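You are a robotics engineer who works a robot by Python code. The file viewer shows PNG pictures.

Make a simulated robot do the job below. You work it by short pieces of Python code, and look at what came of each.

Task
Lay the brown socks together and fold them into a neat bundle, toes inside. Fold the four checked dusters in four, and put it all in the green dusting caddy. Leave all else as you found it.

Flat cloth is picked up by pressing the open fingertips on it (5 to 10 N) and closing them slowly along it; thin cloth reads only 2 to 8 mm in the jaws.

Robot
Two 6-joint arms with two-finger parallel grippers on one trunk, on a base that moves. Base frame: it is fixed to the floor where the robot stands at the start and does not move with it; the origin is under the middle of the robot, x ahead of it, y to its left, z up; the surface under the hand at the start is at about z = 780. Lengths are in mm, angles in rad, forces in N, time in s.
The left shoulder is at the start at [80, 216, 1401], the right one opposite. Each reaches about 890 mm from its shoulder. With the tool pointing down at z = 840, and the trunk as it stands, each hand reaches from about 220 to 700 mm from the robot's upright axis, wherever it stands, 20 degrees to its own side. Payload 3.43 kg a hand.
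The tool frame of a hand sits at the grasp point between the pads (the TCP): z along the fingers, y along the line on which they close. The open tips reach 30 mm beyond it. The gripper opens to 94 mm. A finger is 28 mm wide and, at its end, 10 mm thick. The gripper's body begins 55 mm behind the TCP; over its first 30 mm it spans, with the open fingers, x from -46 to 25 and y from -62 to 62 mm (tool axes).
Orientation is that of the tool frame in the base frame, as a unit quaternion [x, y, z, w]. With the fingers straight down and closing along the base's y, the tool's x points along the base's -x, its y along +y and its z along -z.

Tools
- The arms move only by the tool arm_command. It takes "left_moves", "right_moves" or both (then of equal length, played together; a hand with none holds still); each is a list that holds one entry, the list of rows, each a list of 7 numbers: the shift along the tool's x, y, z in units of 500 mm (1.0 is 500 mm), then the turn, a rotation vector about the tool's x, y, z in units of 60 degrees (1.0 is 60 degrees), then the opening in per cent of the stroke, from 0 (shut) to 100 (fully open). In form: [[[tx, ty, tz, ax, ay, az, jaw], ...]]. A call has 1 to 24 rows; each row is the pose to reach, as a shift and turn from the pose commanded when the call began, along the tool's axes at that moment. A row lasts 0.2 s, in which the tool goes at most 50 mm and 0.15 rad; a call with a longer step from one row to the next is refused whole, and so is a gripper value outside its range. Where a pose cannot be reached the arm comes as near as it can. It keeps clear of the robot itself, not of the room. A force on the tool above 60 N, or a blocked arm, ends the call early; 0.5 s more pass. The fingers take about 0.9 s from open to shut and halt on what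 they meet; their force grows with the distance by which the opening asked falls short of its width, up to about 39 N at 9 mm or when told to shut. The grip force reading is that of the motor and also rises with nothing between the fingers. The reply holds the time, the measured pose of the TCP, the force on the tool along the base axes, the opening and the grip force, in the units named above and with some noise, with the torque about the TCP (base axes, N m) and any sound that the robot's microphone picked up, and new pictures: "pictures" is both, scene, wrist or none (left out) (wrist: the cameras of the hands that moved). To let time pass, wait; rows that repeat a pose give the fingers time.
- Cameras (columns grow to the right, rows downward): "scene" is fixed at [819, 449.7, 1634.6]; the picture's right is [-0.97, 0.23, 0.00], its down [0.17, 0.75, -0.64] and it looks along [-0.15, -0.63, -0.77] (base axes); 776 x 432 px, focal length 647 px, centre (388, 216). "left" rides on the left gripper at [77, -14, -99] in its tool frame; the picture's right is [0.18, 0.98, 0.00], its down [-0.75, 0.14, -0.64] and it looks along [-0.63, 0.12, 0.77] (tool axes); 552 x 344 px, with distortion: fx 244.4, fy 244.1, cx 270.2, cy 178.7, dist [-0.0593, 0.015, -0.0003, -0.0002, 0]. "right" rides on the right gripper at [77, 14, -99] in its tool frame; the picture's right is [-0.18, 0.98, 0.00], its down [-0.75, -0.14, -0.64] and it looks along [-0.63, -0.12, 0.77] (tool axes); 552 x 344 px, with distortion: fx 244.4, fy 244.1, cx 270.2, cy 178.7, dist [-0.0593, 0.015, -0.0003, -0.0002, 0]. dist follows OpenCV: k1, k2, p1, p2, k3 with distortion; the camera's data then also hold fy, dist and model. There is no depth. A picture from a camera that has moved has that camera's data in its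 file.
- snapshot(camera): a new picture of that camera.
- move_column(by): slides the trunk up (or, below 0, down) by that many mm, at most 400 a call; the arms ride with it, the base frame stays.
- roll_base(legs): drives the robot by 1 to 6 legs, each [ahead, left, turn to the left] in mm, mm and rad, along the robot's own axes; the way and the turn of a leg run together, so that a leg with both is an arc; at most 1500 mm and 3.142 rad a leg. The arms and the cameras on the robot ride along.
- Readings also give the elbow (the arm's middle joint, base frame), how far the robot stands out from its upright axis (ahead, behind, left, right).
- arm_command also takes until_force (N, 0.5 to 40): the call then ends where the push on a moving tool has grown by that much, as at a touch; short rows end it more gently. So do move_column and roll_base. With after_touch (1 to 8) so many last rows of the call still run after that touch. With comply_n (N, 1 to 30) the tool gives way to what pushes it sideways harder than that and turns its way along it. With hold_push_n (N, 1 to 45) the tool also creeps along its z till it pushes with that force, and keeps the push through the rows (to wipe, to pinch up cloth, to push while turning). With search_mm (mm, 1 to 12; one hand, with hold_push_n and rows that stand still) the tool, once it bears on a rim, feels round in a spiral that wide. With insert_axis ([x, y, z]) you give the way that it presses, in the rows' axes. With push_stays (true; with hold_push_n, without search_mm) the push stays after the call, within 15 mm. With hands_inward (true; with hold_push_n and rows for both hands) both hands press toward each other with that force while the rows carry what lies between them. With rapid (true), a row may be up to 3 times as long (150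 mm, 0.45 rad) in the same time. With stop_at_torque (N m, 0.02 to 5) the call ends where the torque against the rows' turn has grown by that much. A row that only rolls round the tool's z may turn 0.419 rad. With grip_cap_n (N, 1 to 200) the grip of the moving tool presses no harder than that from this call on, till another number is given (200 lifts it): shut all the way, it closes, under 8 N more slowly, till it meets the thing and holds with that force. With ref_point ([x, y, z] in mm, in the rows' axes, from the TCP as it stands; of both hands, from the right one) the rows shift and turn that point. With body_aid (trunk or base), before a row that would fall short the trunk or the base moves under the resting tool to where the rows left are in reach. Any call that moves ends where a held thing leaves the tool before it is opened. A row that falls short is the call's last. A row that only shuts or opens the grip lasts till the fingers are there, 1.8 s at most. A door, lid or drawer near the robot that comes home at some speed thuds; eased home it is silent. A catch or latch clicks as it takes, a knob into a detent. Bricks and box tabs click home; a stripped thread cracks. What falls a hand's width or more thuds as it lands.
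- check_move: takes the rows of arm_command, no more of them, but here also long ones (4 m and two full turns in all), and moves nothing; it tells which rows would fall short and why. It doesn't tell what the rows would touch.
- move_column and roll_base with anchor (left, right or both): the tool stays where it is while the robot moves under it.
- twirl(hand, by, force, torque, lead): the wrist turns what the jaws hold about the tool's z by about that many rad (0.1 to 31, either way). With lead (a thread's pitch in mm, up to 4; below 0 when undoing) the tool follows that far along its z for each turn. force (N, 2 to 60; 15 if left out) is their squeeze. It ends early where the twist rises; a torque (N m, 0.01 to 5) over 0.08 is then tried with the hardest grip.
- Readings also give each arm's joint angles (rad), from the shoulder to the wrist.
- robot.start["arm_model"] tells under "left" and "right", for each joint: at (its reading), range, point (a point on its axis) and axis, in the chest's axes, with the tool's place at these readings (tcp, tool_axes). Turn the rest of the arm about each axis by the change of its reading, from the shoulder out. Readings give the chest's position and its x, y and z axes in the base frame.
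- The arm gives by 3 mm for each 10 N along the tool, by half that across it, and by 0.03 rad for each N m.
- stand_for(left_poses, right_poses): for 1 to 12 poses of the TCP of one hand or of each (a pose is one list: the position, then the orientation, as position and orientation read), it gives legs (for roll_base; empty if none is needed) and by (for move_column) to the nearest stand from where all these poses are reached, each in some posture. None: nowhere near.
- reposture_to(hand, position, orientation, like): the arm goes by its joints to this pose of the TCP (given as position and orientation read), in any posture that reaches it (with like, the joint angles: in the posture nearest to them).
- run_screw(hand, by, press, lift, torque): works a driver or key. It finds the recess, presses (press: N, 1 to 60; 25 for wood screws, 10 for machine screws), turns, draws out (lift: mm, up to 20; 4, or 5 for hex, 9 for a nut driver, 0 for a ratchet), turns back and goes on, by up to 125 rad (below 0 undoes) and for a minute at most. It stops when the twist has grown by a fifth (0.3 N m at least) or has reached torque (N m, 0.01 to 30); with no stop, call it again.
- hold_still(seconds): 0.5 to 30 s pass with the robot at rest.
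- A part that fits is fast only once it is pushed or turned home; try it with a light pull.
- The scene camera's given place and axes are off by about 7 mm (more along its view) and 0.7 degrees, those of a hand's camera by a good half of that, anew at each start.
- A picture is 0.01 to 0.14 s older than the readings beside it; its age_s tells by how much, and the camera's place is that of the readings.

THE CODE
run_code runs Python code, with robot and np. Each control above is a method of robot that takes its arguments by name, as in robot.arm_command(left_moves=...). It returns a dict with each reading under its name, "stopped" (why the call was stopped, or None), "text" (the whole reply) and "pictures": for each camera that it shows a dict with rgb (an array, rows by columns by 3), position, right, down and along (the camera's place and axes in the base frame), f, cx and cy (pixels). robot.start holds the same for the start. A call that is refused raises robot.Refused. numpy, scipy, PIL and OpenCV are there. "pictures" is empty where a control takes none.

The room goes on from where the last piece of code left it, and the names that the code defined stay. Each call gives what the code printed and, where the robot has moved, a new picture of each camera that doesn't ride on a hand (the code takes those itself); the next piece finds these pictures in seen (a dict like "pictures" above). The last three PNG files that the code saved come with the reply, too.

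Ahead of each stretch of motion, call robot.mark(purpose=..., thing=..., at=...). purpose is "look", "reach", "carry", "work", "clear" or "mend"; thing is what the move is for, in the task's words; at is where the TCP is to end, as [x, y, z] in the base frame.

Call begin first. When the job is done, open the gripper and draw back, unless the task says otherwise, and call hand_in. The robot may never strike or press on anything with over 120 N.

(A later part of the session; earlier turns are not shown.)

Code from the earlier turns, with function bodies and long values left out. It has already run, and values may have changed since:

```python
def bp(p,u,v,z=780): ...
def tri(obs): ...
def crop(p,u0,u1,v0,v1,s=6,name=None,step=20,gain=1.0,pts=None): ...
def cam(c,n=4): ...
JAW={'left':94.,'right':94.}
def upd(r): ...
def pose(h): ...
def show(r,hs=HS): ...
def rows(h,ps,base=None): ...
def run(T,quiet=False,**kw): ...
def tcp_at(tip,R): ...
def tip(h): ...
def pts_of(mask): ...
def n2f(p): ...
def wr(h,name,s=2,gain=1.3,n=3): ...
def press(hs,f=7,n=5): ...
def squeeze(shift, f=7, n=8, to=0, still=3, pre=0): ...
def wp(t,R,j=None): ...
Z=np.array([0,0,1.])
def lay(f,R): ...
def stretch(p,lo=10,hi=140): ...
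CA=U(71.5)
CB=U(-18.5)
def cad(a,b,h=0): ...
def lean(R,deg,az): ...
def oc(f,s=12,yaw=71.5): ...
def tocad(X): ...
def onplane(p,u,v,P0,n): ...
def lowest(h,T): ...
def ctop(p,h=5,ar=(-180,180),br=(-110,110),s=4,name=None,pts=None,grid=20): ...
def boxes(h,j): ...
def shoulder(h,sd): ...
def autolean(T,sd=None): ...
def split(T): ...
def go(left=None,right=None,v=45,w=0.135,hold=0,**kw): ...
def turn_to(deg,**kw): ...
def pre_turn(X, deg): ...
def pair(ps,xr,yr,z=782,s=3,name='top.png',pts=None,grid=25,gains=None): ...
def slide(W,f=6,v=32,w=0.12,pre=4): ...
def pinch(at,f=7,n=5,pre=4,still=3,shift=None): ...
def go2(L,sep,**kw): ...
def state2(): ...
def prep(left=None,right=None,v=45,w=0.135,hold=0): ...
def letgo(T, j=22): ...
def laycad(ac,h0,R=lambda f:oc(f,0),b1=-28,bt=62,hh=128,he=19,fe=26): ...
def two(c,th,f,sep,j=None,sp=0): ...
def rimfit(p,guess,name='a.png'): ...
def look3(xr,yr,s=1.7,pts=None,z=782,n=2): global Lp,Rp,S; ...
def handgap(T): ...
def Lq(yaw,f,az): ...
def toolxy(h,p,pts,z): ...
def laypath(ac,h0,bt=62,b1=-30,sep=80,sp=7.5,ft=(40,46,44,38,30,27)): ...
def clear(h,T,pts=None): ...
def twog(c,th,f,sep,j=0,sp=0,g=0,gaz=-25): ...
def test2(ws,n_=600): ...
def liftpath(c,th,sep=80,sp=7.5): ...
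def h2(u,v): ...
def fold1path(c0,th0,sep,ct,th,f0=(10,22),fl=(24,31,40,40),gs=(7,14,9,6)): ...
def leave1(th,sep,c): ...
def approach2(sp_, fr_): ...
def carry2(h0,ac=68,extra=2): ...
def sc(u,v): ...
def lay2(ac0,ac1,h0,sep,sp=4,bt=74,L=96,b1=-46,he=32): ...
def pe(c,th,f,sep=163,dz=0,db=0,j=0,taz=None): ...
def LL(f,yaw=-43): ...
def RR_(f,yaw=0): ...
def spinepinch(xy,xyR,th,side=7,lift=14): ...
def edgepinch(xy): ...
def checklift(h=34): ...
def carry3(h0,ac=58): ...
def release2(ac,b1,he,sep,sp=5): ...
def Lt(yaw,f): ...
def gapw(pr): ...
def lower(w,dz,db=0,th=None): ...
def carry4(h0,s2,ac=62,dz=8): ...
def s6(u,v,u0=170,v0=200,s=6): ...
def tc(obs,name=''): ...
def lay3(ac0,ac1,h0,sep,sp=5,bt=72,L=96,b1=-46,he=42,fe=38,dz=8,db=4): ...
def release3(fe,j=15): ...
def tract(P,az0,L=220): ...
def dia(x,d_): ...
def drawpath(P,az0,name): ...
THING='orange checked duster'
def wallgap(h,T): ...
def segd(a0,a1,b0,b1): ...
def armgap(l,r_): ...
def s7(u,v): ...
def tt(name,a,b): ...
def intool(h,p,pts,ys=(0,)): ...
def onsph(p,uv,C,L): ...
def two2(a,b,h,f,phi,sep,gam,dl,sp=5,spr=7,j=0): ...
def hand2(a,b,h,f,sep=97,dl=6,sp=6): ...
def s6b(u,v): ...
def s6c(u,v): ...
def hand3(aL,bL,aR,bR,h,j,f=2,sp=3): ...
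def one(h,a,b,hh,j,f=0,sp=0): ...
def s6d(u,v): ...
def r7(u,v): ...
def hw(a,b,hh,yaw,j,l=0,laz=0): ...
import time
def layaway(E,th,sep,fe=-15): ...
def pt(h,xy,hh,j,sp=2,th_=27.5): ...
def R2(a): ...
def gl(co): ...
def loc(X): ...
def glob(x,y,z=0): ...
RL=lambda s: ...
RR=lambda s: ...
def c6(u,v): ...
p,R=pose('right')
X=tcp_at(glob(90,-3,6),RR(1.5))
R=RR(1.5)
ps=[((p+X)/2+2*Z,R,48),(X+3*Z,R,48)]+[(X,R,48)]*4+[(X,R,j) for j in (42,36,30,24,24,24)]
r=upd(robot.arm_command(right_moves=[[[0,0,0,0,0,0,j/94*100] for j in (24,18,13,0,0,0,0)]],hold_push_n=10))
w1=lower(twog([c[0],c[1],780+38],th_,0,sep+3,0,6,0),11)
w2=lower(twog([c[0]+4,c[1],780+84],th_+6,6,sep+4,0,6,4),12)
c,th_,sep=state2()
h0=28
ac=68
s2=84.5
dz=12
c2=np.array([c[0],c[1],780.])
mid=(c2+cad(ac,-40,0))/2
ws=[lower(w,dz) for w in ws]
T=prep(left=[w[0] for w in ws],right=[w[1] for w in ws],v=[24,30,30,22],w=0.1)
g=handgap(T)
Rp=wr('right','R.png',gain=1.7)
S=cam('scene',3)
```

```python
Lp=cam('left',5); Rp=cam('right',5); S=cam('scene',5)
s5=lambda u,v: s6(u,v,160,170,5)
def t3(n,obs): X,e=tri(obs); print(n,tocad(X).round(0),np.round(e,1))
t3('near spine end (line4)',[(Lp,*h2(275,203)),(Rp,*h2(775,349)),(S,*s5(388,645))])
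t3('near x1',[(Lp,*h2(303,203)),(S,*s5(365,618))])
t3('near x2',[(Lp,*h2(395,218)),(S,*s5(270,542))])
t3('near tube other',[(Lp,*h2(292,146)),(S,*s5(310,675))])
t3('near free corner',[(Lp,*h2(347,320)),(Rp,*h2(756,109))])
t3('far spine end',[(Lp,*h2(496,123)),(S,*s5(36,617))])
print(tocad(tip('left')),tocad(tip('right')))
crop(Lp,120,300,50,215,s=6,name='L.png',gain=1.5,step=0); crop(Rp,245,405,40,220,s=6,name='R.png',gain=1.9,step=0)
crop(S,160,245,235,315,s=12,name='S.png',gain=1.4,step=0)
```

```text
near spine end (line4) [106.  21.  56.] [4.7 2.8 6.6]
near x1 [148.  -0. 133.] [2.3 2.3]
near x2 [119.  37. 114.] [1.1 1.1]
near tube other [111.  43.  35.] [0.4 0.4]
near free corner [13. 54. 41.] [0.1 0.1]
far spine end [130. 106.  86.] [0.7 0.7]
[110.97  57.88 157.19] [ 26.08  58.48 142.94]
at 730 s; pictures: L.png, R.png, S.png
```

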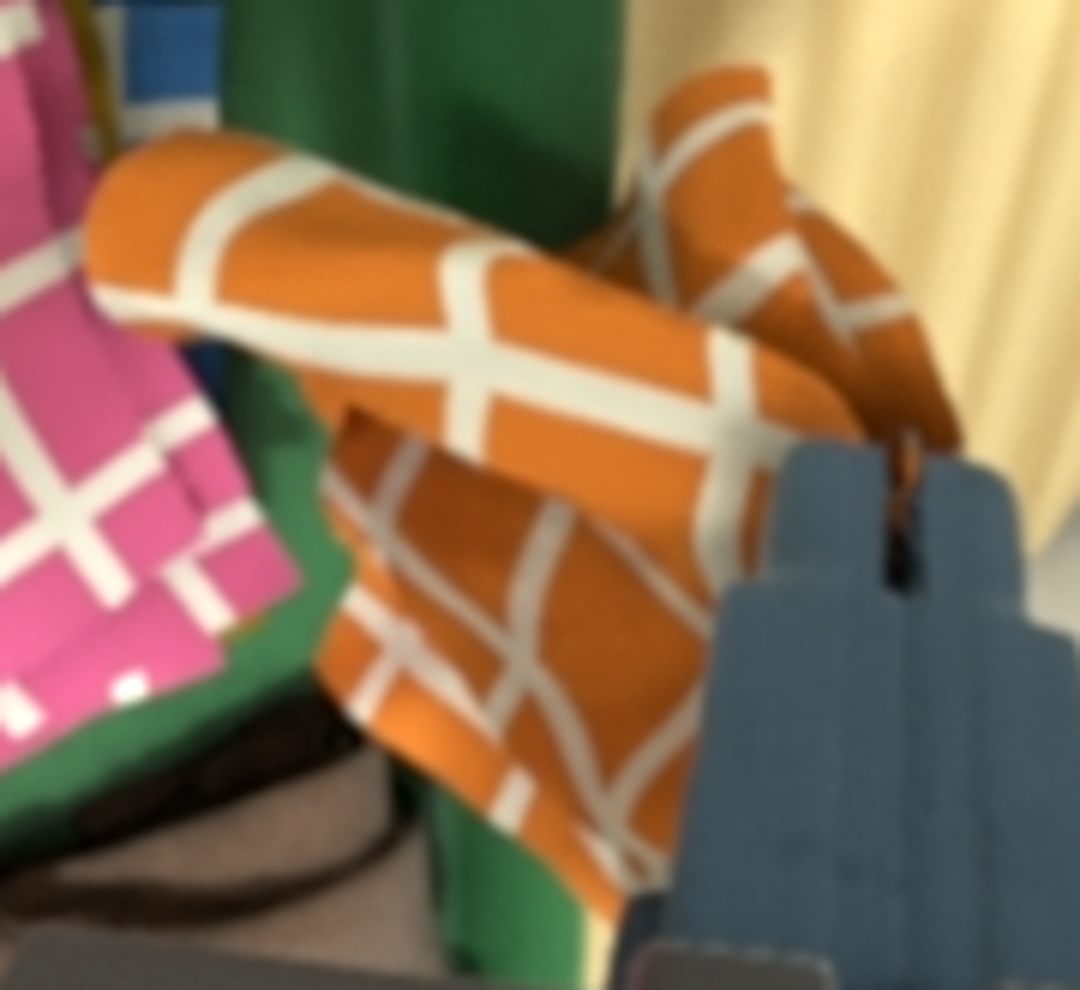

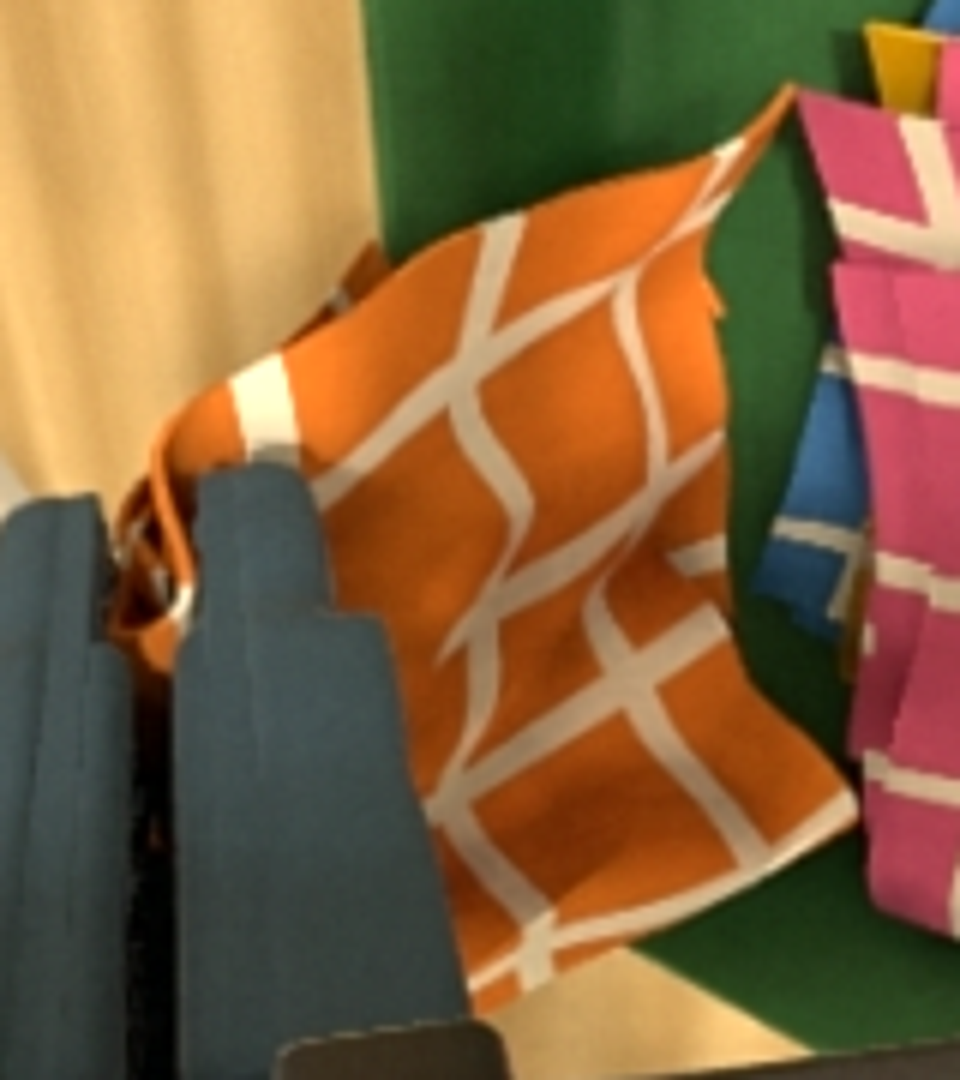

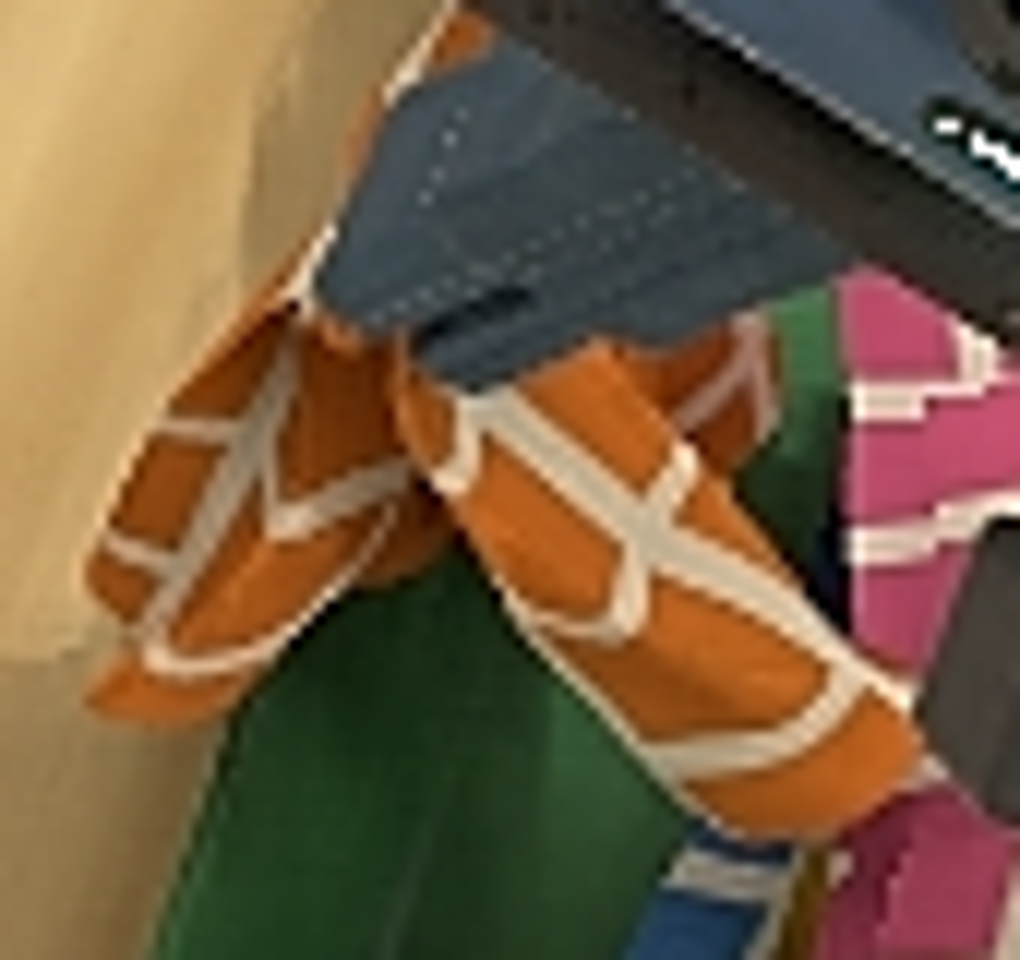

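```python
P=[(68,76,146,50,10,0),(68,80,126,50,7,0),(68,68,116,49,6,0),(68,46,112,47,7,2),(68,18,103,44,8,5),(68,-12,85,40,6,8),(68,-37,63,35,3,11),(68,-49,51,33,0,12)]
ws=[lower(two(cad(a,b,h),-18.5,f,84.5,0,6),dz_,db_,-18.5) for a,b,h,f,dz_,db_ in P]
T=prep(left=[w[0] for w in ws],right=[w[1] for w in ws],v=[14,12,12,14,16,16,14,10],w=0.08)
g=handgap(T); print(g,[round(float(np.linalg.norm((l[0]+l[1].apply([0,0,30]))-(r_[0]+r_[1].apply([0,0,30])))),1) for l,r_ in zip(T['left'],T['right'])]); assert g[0]>3
robot.mark(purpose='carry',thing=THING,at=list(map(float,ws[-1][0][0])))
n1=next(i for i,l in enumerate(T['left']) if i>3 and tocad(l[0]+l[1].apply([0,0,30]))[1]<30); print(n1,len(T['left']))
Trest={h:T[h][n1+1:] for h in T}
run({h:T[h][:n1+1] for h in T})
print(tocad(tip('left')),tocad(tip('right')))
Lp=wr('left','L.png',gain=1.3); Rp=wr('right','R.png',gain=1.7)
S=cam('scene',3); crop(S,160,360,170,370,s=5,name='S.png',gain=1.3,step=0)
```

```text
left 15 rows; worst ik 0.0 at 1 last 0.0 min elbow z 1017 max dq 0.15 end q [-0.23  0.64  0.    1.08  0.05 -1.14 -1.49]
right 15 rows; worst ik 0.0 at 4 last 0.0 min elbow z 1024 max dq 0.11 end q [-0.3   0.67  0.    1.03 -0.13 -1.13 -1.17]
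   left rim (16.6, 'fing', 14) low (867.8, 'body', 14)
   right rim (26.7, 'fing', 14) low (867.8, 'body', 14)
(11.5, 'back', 4) [85.7, 85.1, 84.9, 84.8, 84.7, 84.8, 84.9, 85.0, 85.1, 85.1, 85.1, 85.2, 85.3, 85.3, 85.3]
7 15
t 732.5 stopped: None chest [  83.4   39.4  -12.1 1285.2]
  left [881.9, -83.8, 908.4] F [-1.9, -2.9, -0.7] gap 2.4 gf 39.1 q [-0.222, 0.78, 0.0, 0.906, 0.037, -0.897, -1.515] el [462.0, 116.0, 1054.0]
  right [856.5, -171.3, 901.2] F [-0.4, 0.6, 0.3] gap 8.2 gf 34.7 q [-0.279, 0.771, 0.0, 0.901, -0.215, -0.915, -1.155] el [395.0, -169.0, 1052.0]
  | left joints allow a turn about the tool's z of: [1.396, -2.443] | right joints allow a turn about the tool's z of: [4.189, -1.745]
[110.41  23.74 105.25] [25.74 27.29 97.92]
at 733 s; pictures: scene, L.png, R.png, S.png
```

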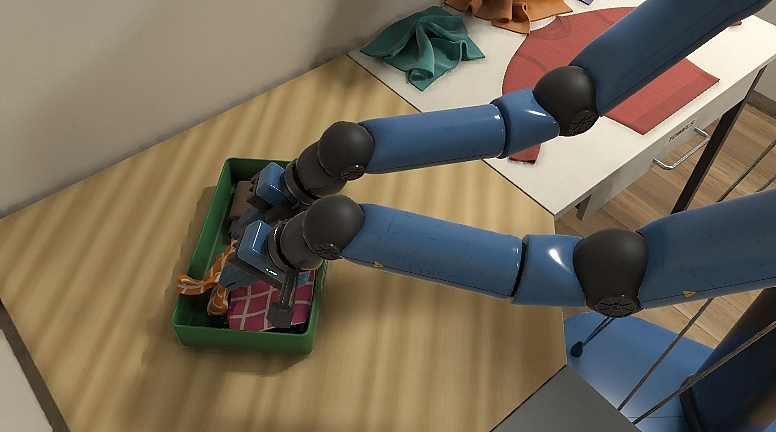

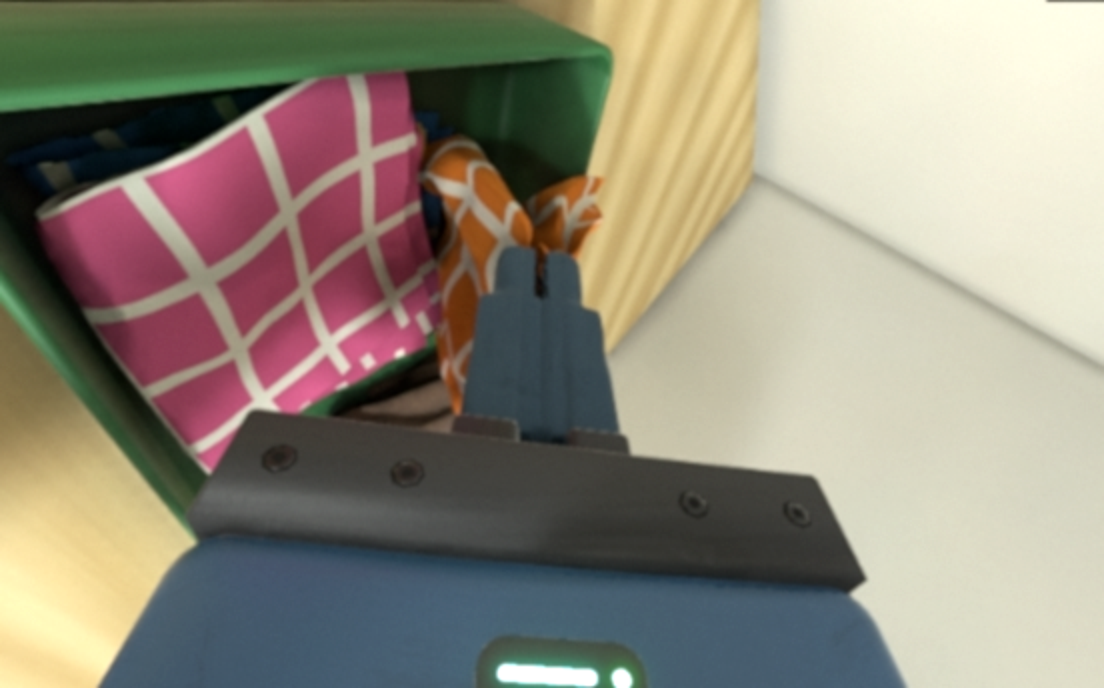

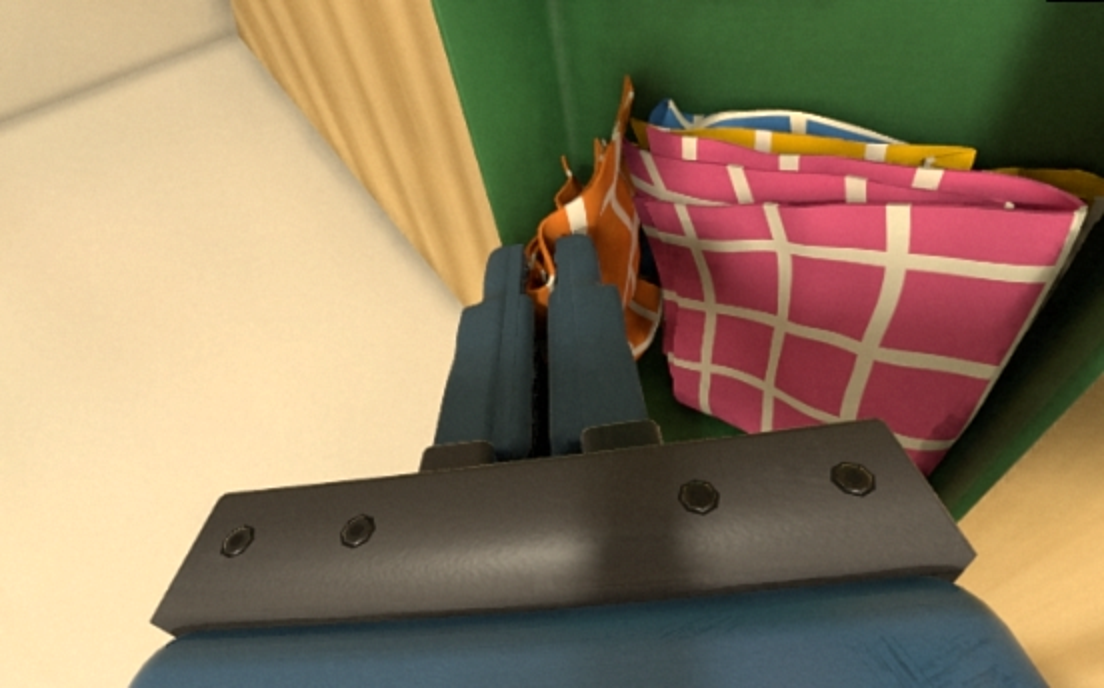

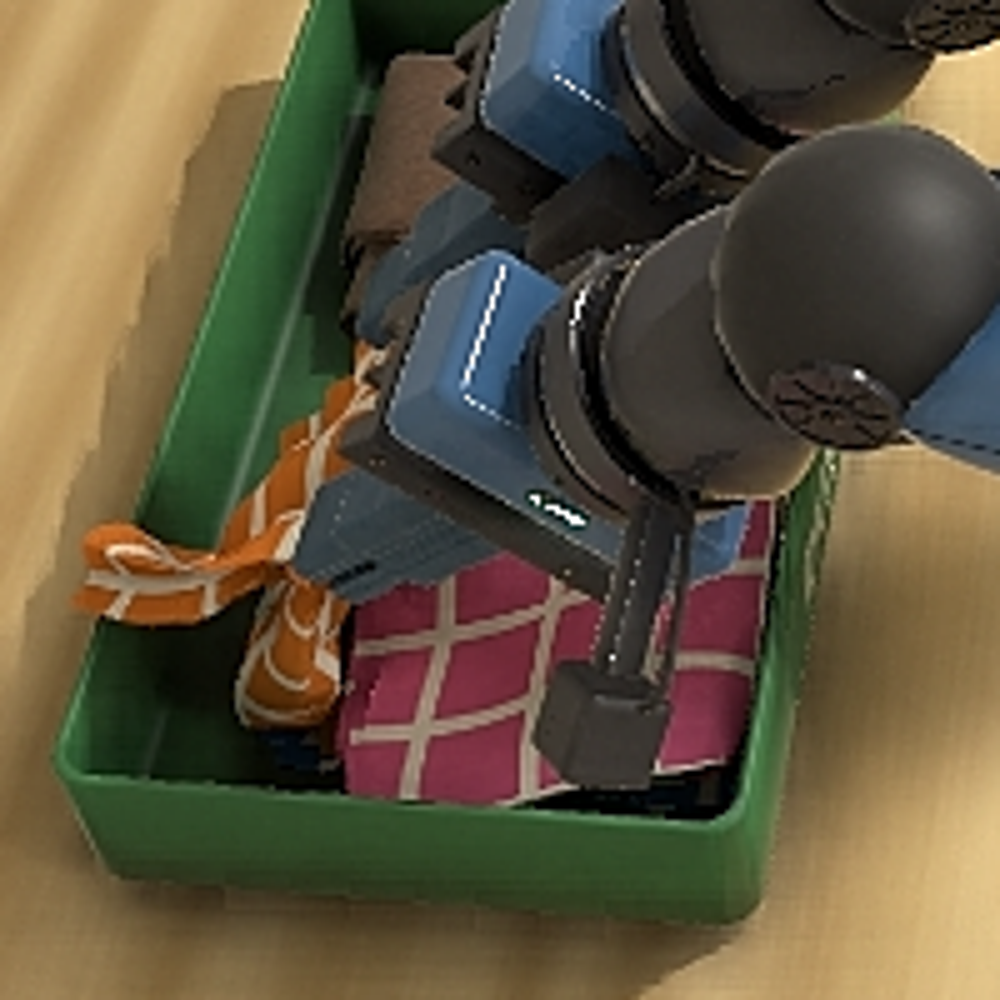

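```python
run(Trest)
print(tocad(tip('left')),tocad(tip('right')))
Lp=wr('left','L.png',gain=1.3); Rp=wr('right','R.png',gain=1.7)
S=cam('scene',3); crop(S,160,360,170,370,s=5,name='S.png',gain=1.3,step=0)
```

```text
t 734.7 stopped: None chest [  83.7   39.4  -12.1 1285.2]
  left [817.7, -63.2, 858.1] F [0.0, -3.6, -0.4] gap 2.4 gf 39.0 q [-0.229, 0.642, 0.0, 1.082, 0.045, -1.141, -1.489] el [430.0, 129.0, 1017.0]
  right [800.5, -152.4, 857.9] F [-0.5, 1.8, 1.0] gap 8.2 gf 34.6 q [-0.298, 0.672, 0.0, 1.028, -0.133, -1.134, -1.175] el [370.0, -166.0, 1025.0]
  | left joints allow a turn about the tool's z of: [1.396, -2.618] | right joints allow a turn about the tool's z of: [4.189, -1.745]
[109.62 -48.44  51.09] [ 25.86 -36.56  50.82]
at 735 s; pictures: scene, L.png, R.png, S.png
```

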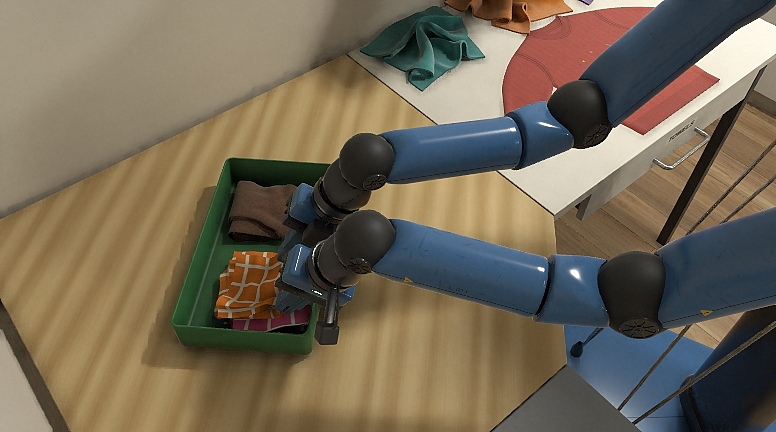

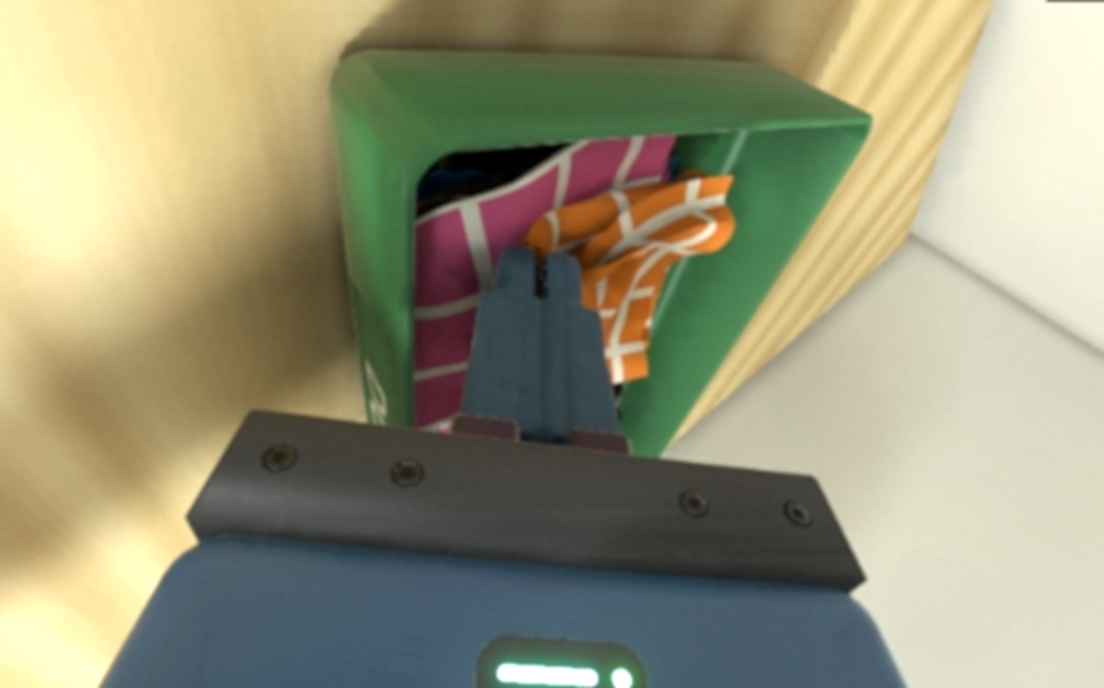

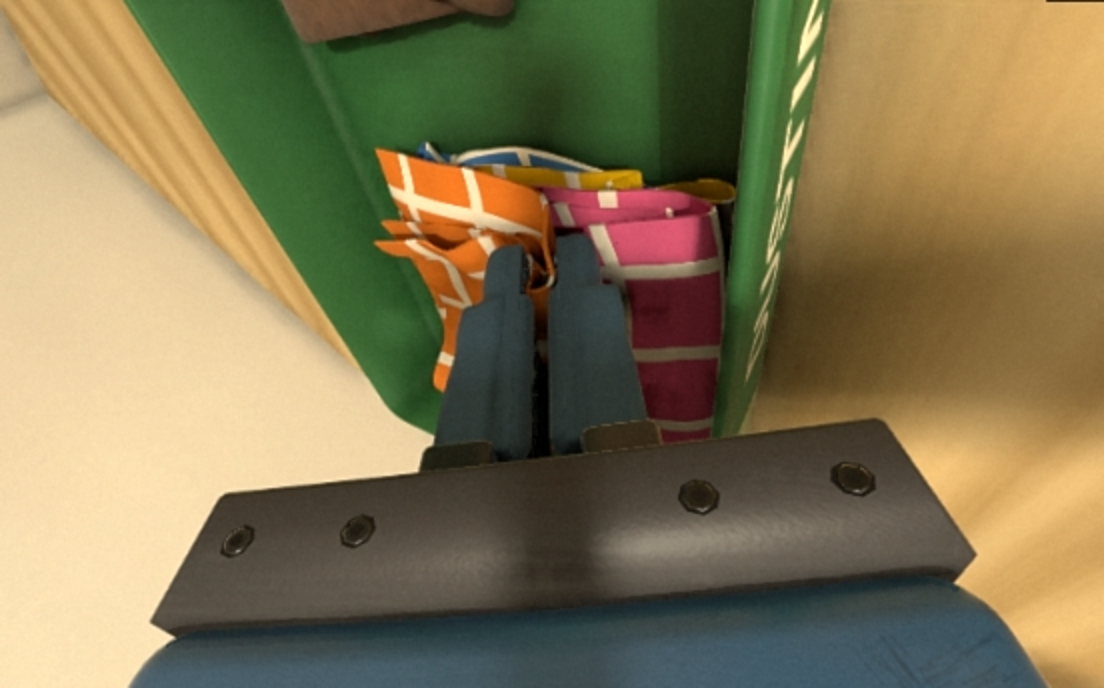

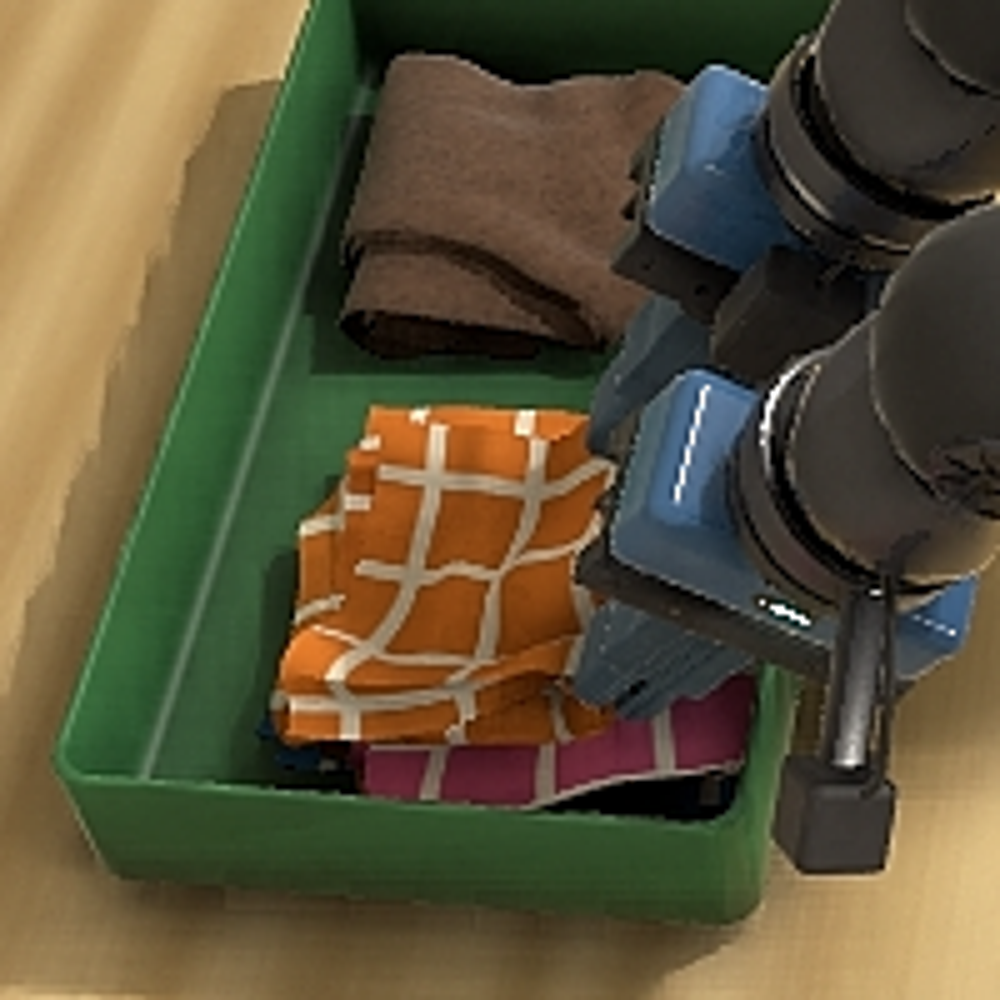

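```python
Lp=cam('left',6); Rp=cam('right',6); S=cam('scene',8)
crop(Lp,255,385,75,215,s=8,name='L.png',gain=1.3,step=10); crop(Rp,175,300,60,205,s=8,name='R.png',gain=1.6,step=10)
crop(S,205,295,240,330,s=12,name='S.png',gain=1.4,step=10)
```

```text
at 735 s; pictures: L.png, R.png, S.png
```

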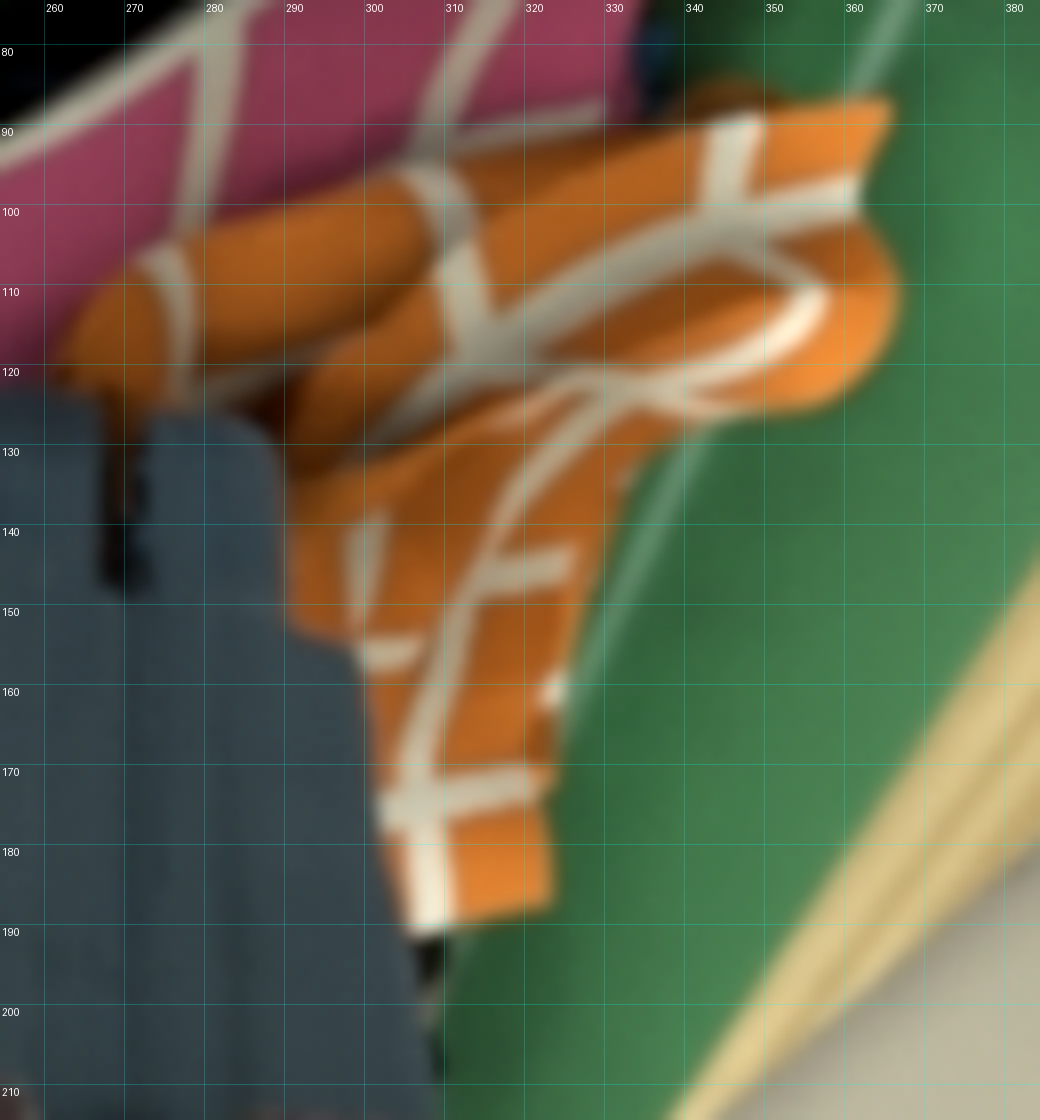

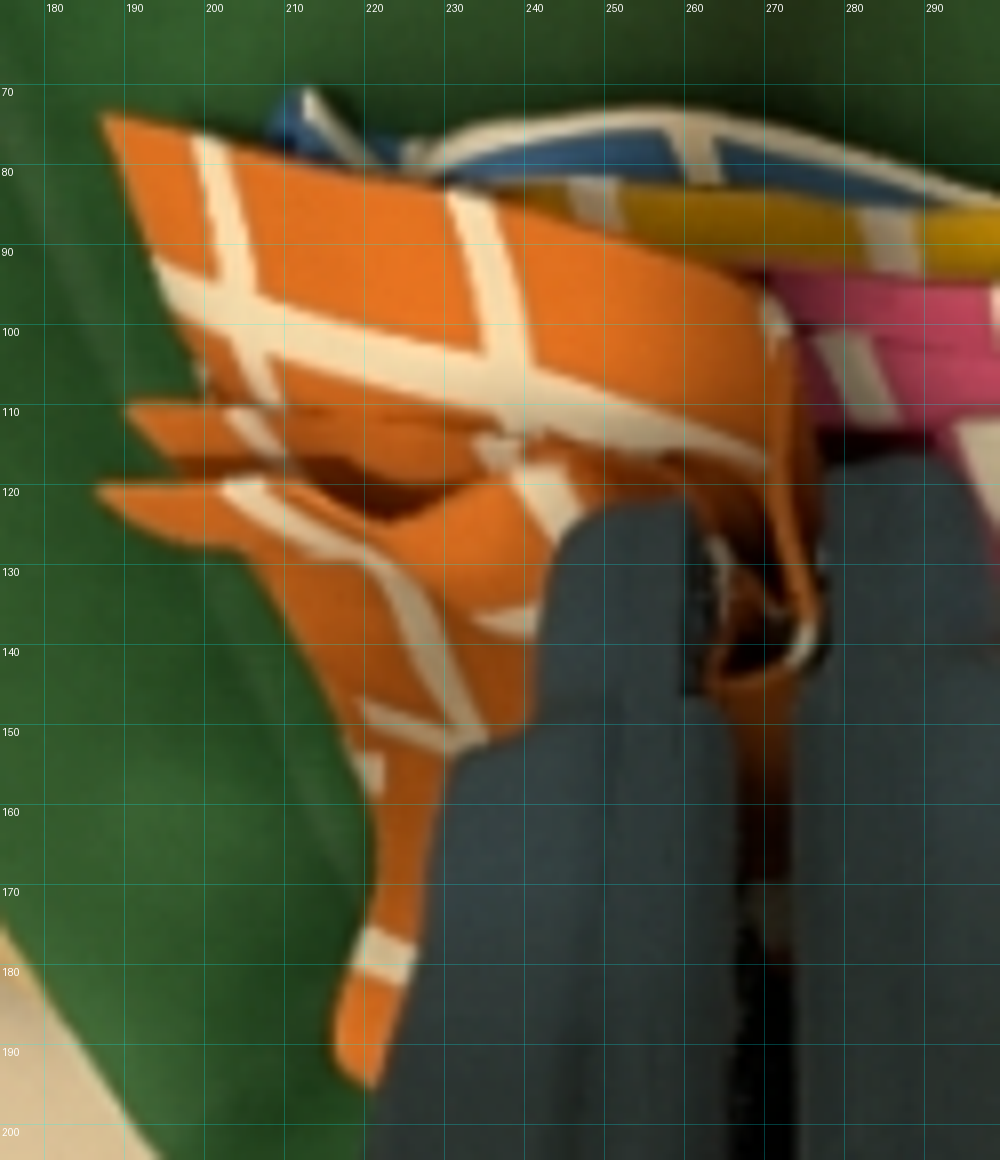

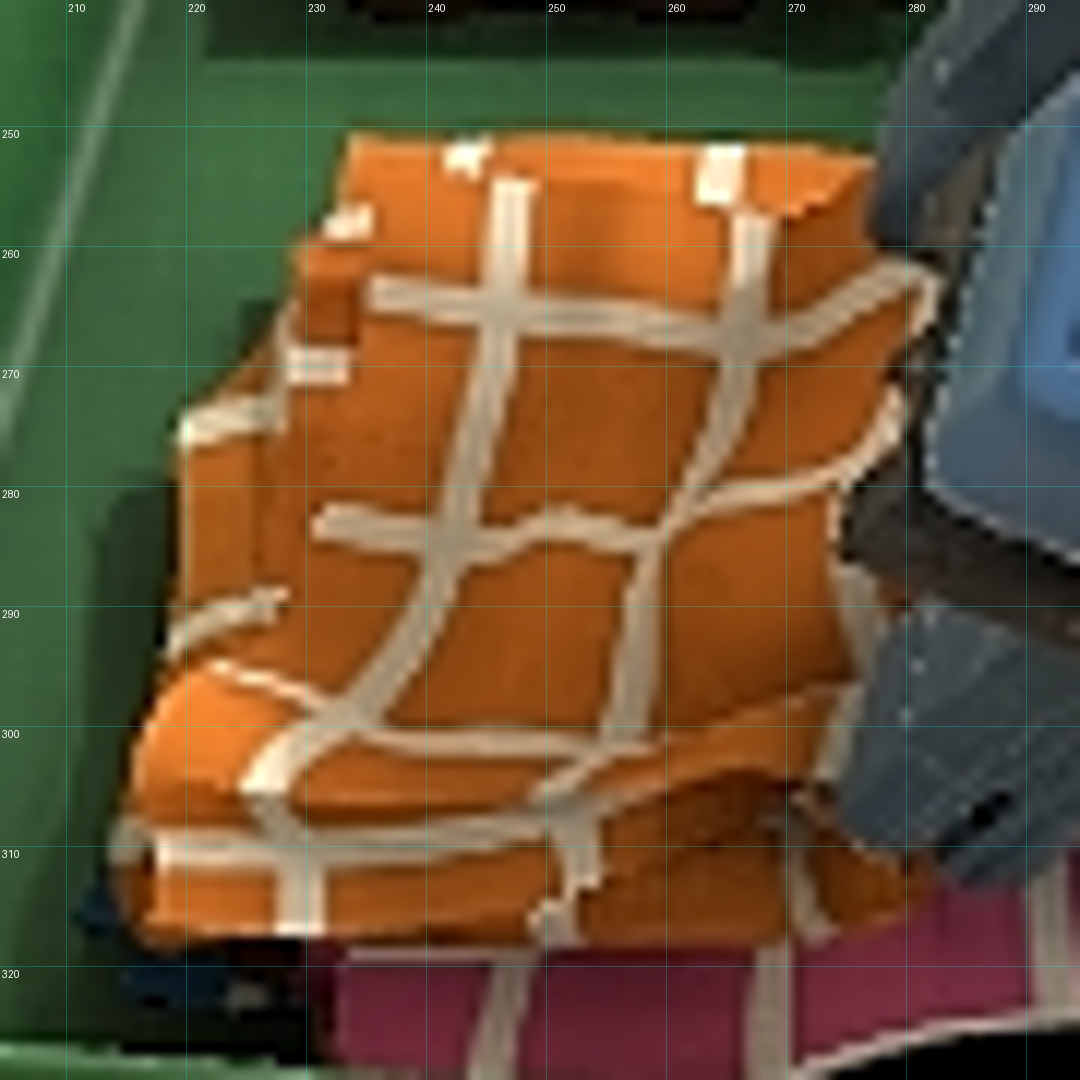

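```python
t3('bottom corner',[(Rp,187,74),(S,233.5,251)])
t3('far inner',[(Rp,190,110),(S,229,260)])
t3('top',[(Rp,186.5,120.5),(Lp,323.5,187.5)])
t3('top line1 end',[(Rp,204,120),(Lp,308,191),(S,247,254.5)])
t3('top spine end',[(Lp,361.5,99),(S,217.5,310)])
t3('top spine corner',[(Lp,366,87),(S,217,316.5)])
t3('top x spine1',[(Lp,345,102),(S,229,310)])
t3('top x spine2',[(Lp,314,118),(S,252,307.5)])
t3('lobe',[(Lp,356,112),(S,226,304)])
t3('x top l6',[(Lp,313.5,147),(S,241.5,285)])
t3('near B3',[(Lp,274,106),(S,273,317)])
for z in (20,30,40): print(z,tocad(bp(S,219,275.5,782+z)).round(0),tocad(bp(S,227,267,782+z)).round(0),tocad(bp(S,213.5,310,782+z)).round(0))
```

```text
bottom corner [ 4. 53. 24.] [1.8 1.8]
far inner [29. 53. 35.] [2.3 2.3]
top [26. 43. 50.] [0.5 0.5]
top line1 end [25. 24. 47.] [2.2 0.6 1.9]
top spine end [127.  43.  44.] [0.3 0.3]
top spine corner [137.  40.  45.] [0.2 0.2]
top x spine1 [124.  27.  42.] [0.7 0.7]
top x spine2 [119.  -6.  46.] [0.3 0.3]
lobe [121.  30.  53.] [0.9 0.9]
x top l6 [74. 22. 34.] [0.5 0.5]
near B3 [128. -38.  39.] [0.8 0.8]
20 [51. 64. 20.] [34. 56. 20.] [113.  57.  20.]
30 [57. 61. 30.] [41. 52. 30.] [118.  53.  30.]
40 [64. 57. 40.] [47. 49. 40.] [124.  50.  40.]
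at 735 s; pictures: none, as the robot has not moved
```

```python
W={}
for h,sg,j in (('left',1,17),('right',-1,23)):
    p,R=pose(h); ax=CB*np.sin(np.radians(33))-Z*np.cos(np.radians(33))
    W[h]=[(p-22*ax+sg*.5*CA-1*CB,R,j),(p-44*ax+sg*2*CA-2*CB,R,j+2),(p-70*ax+4*Z+sg*6*CA,R,j+2)]
T=prep(left=W['left'],right=W['right'],v=[10,14,22])
for h,j in (('left',17),('right',23)):
    T[h]=[(*pose(h),j)]*2+[(p,R,max(jj,j)) for p,R,jj in T[h]]; cc=clear(h,T[h]); print(cc); assert cc[0]>3
g=handgap(T); print(g); assert g[0]>3
robot.mark(purpose='clear',thing=THING,at=list(map(float,W['left'][-1][0])))
run(T)
Lp=wr('left','L.png',gain=1.3); Rp=wr('right','R.png',gain=1.7)
S=cam('scene',4); crop(S,160,360,170,370,s=5,name='S.png',gain=1.3,step=0)
```

```text
left 7 rows; worst ik 0.0 at 3 last 0.0 min elbow z 997 max dq 0.08 end q [-0.23  0.55  0.    1.43  0.04 -1.4  -1.48]
right 7 rows; worst ik 0.0 at 3 last 0.0 min elbow z 1003 max dq 0.08 end q [-0.32  0.58  0.    1.39 -0.13 -1.4  -1.19]
   left rim (6.4, 'fing', 3) low (872.0, 'body', 0)
   right rim (13.2, 'fing', 3) low (872.2, 'body', 0)
(6.4, 'fing', 5)
(13.2, 'fing', 5)
(11.8, 'back', 2)
t 742.1 stopped: None chest [  83.8   39.3  -12.1 1285.2]
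  left [783.7, -45.1, 921.1] F [0.4, -2.6, -1.5] gap 17.3 gf 0.1 q [-0.227, 0.557, 0.0, 1.435, 0.038, -1.408, -1.482] el [408.0, 139.0, 997.0]
  right [762.7, -146.9, 920.4] F [-1.0, 0.3, -0.9] gap 25.8 gf 0.1 q [-0.314, 0.581, 0.0, 1.388, -0.129, -1.401, -1.194] el [345.0, -164.0, 1003.0]
  | left joints allow a turn about the tool's z of: [1.396, -2.793] | right joints allow a turn about the tool's z of: [4.189, -1.745]
at 742 s; pictures: scene, L.png, R.png, S.png
```

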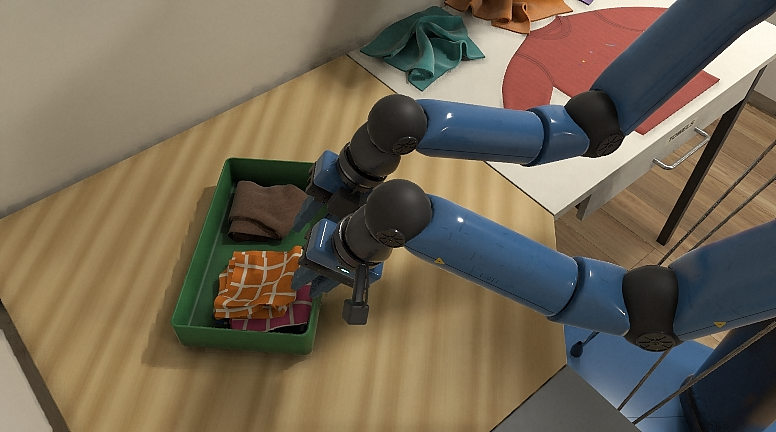

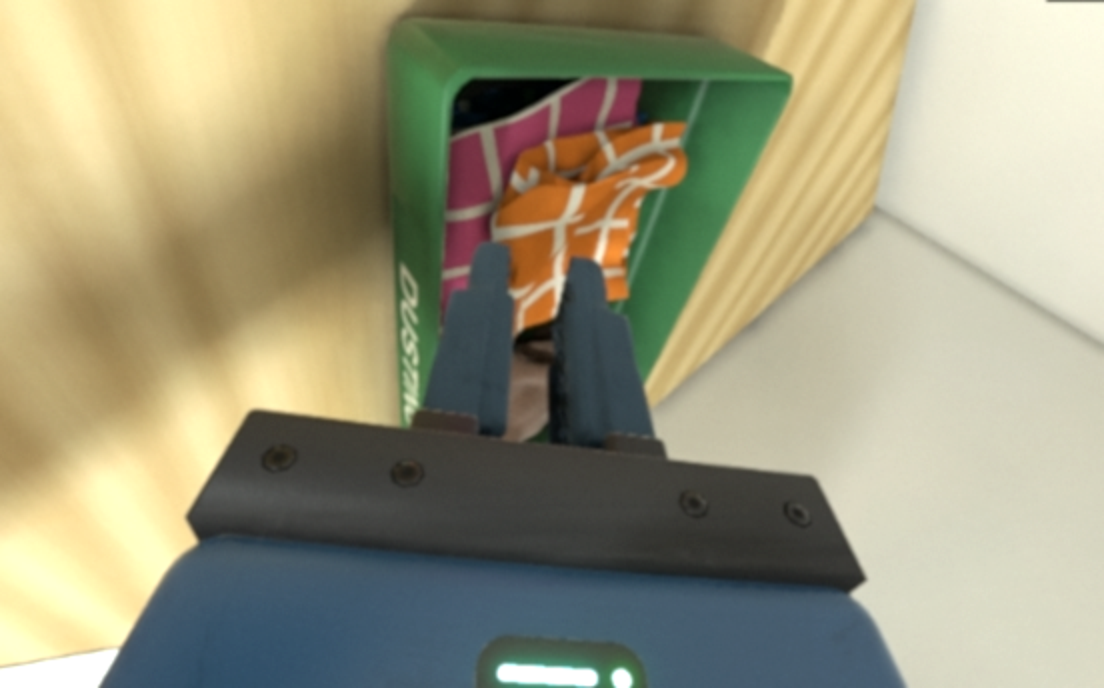

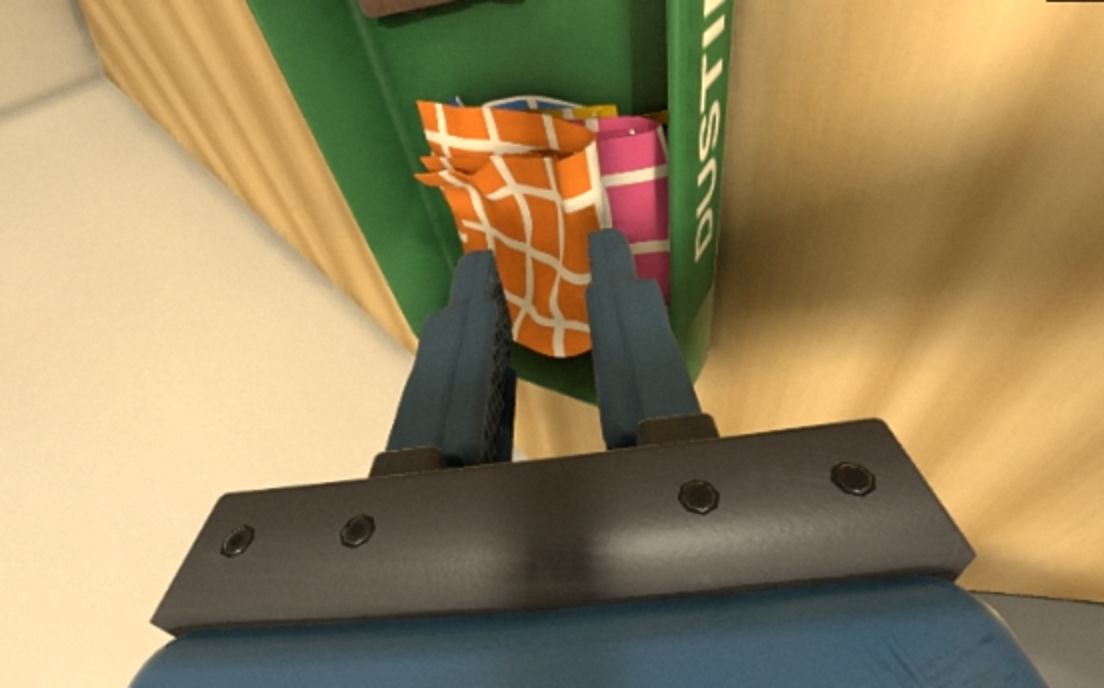

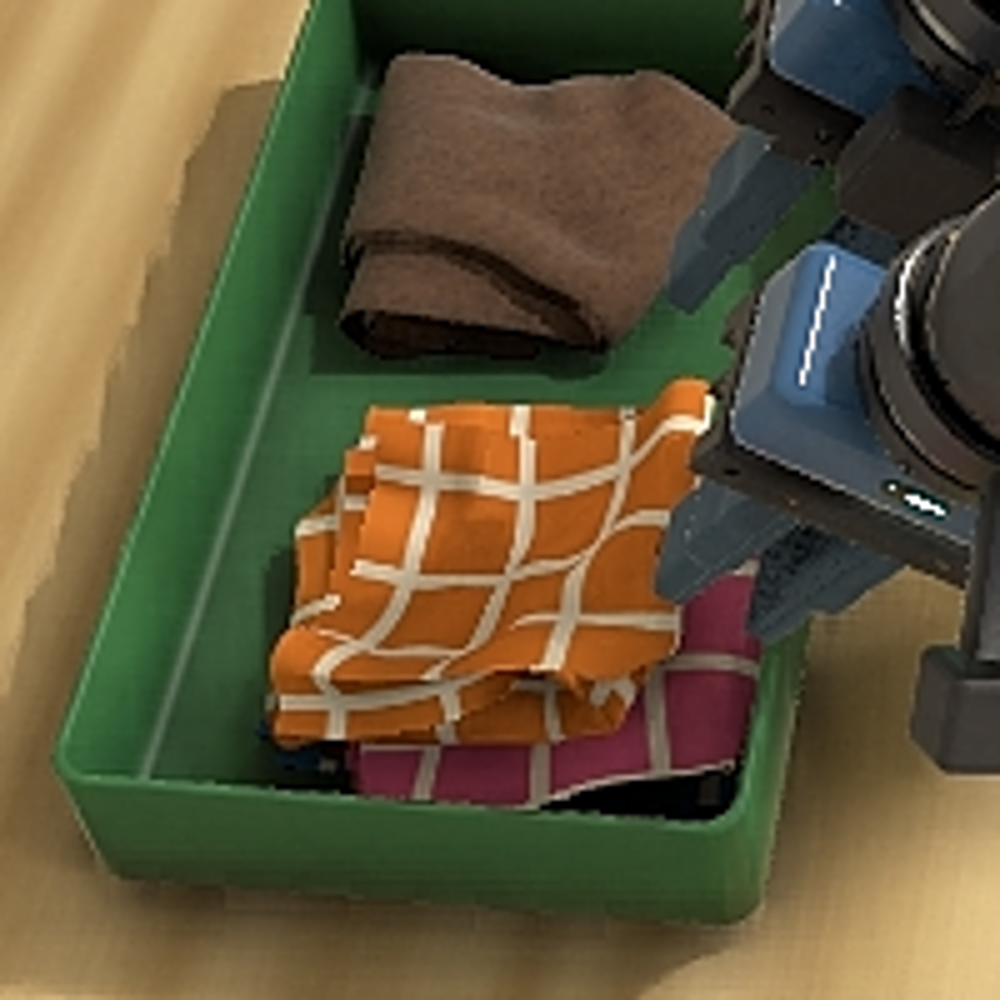

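```python
Lp=cam('left',6); Rp=cam('right',6); S=cam('scene',8)
crop(Lp,230,355,50,175,s=8,name='L.png',gain=1.3,step=10); crop(Rp,200,320,42,185,s=8,name='R.png',gain=1.6,step=10)
crop(S,208,318,238,328,s=11,name='S.png',gain=1.4,step=10)
```

```text
at 742 s; pictures: L.png, R.png, S.png
```

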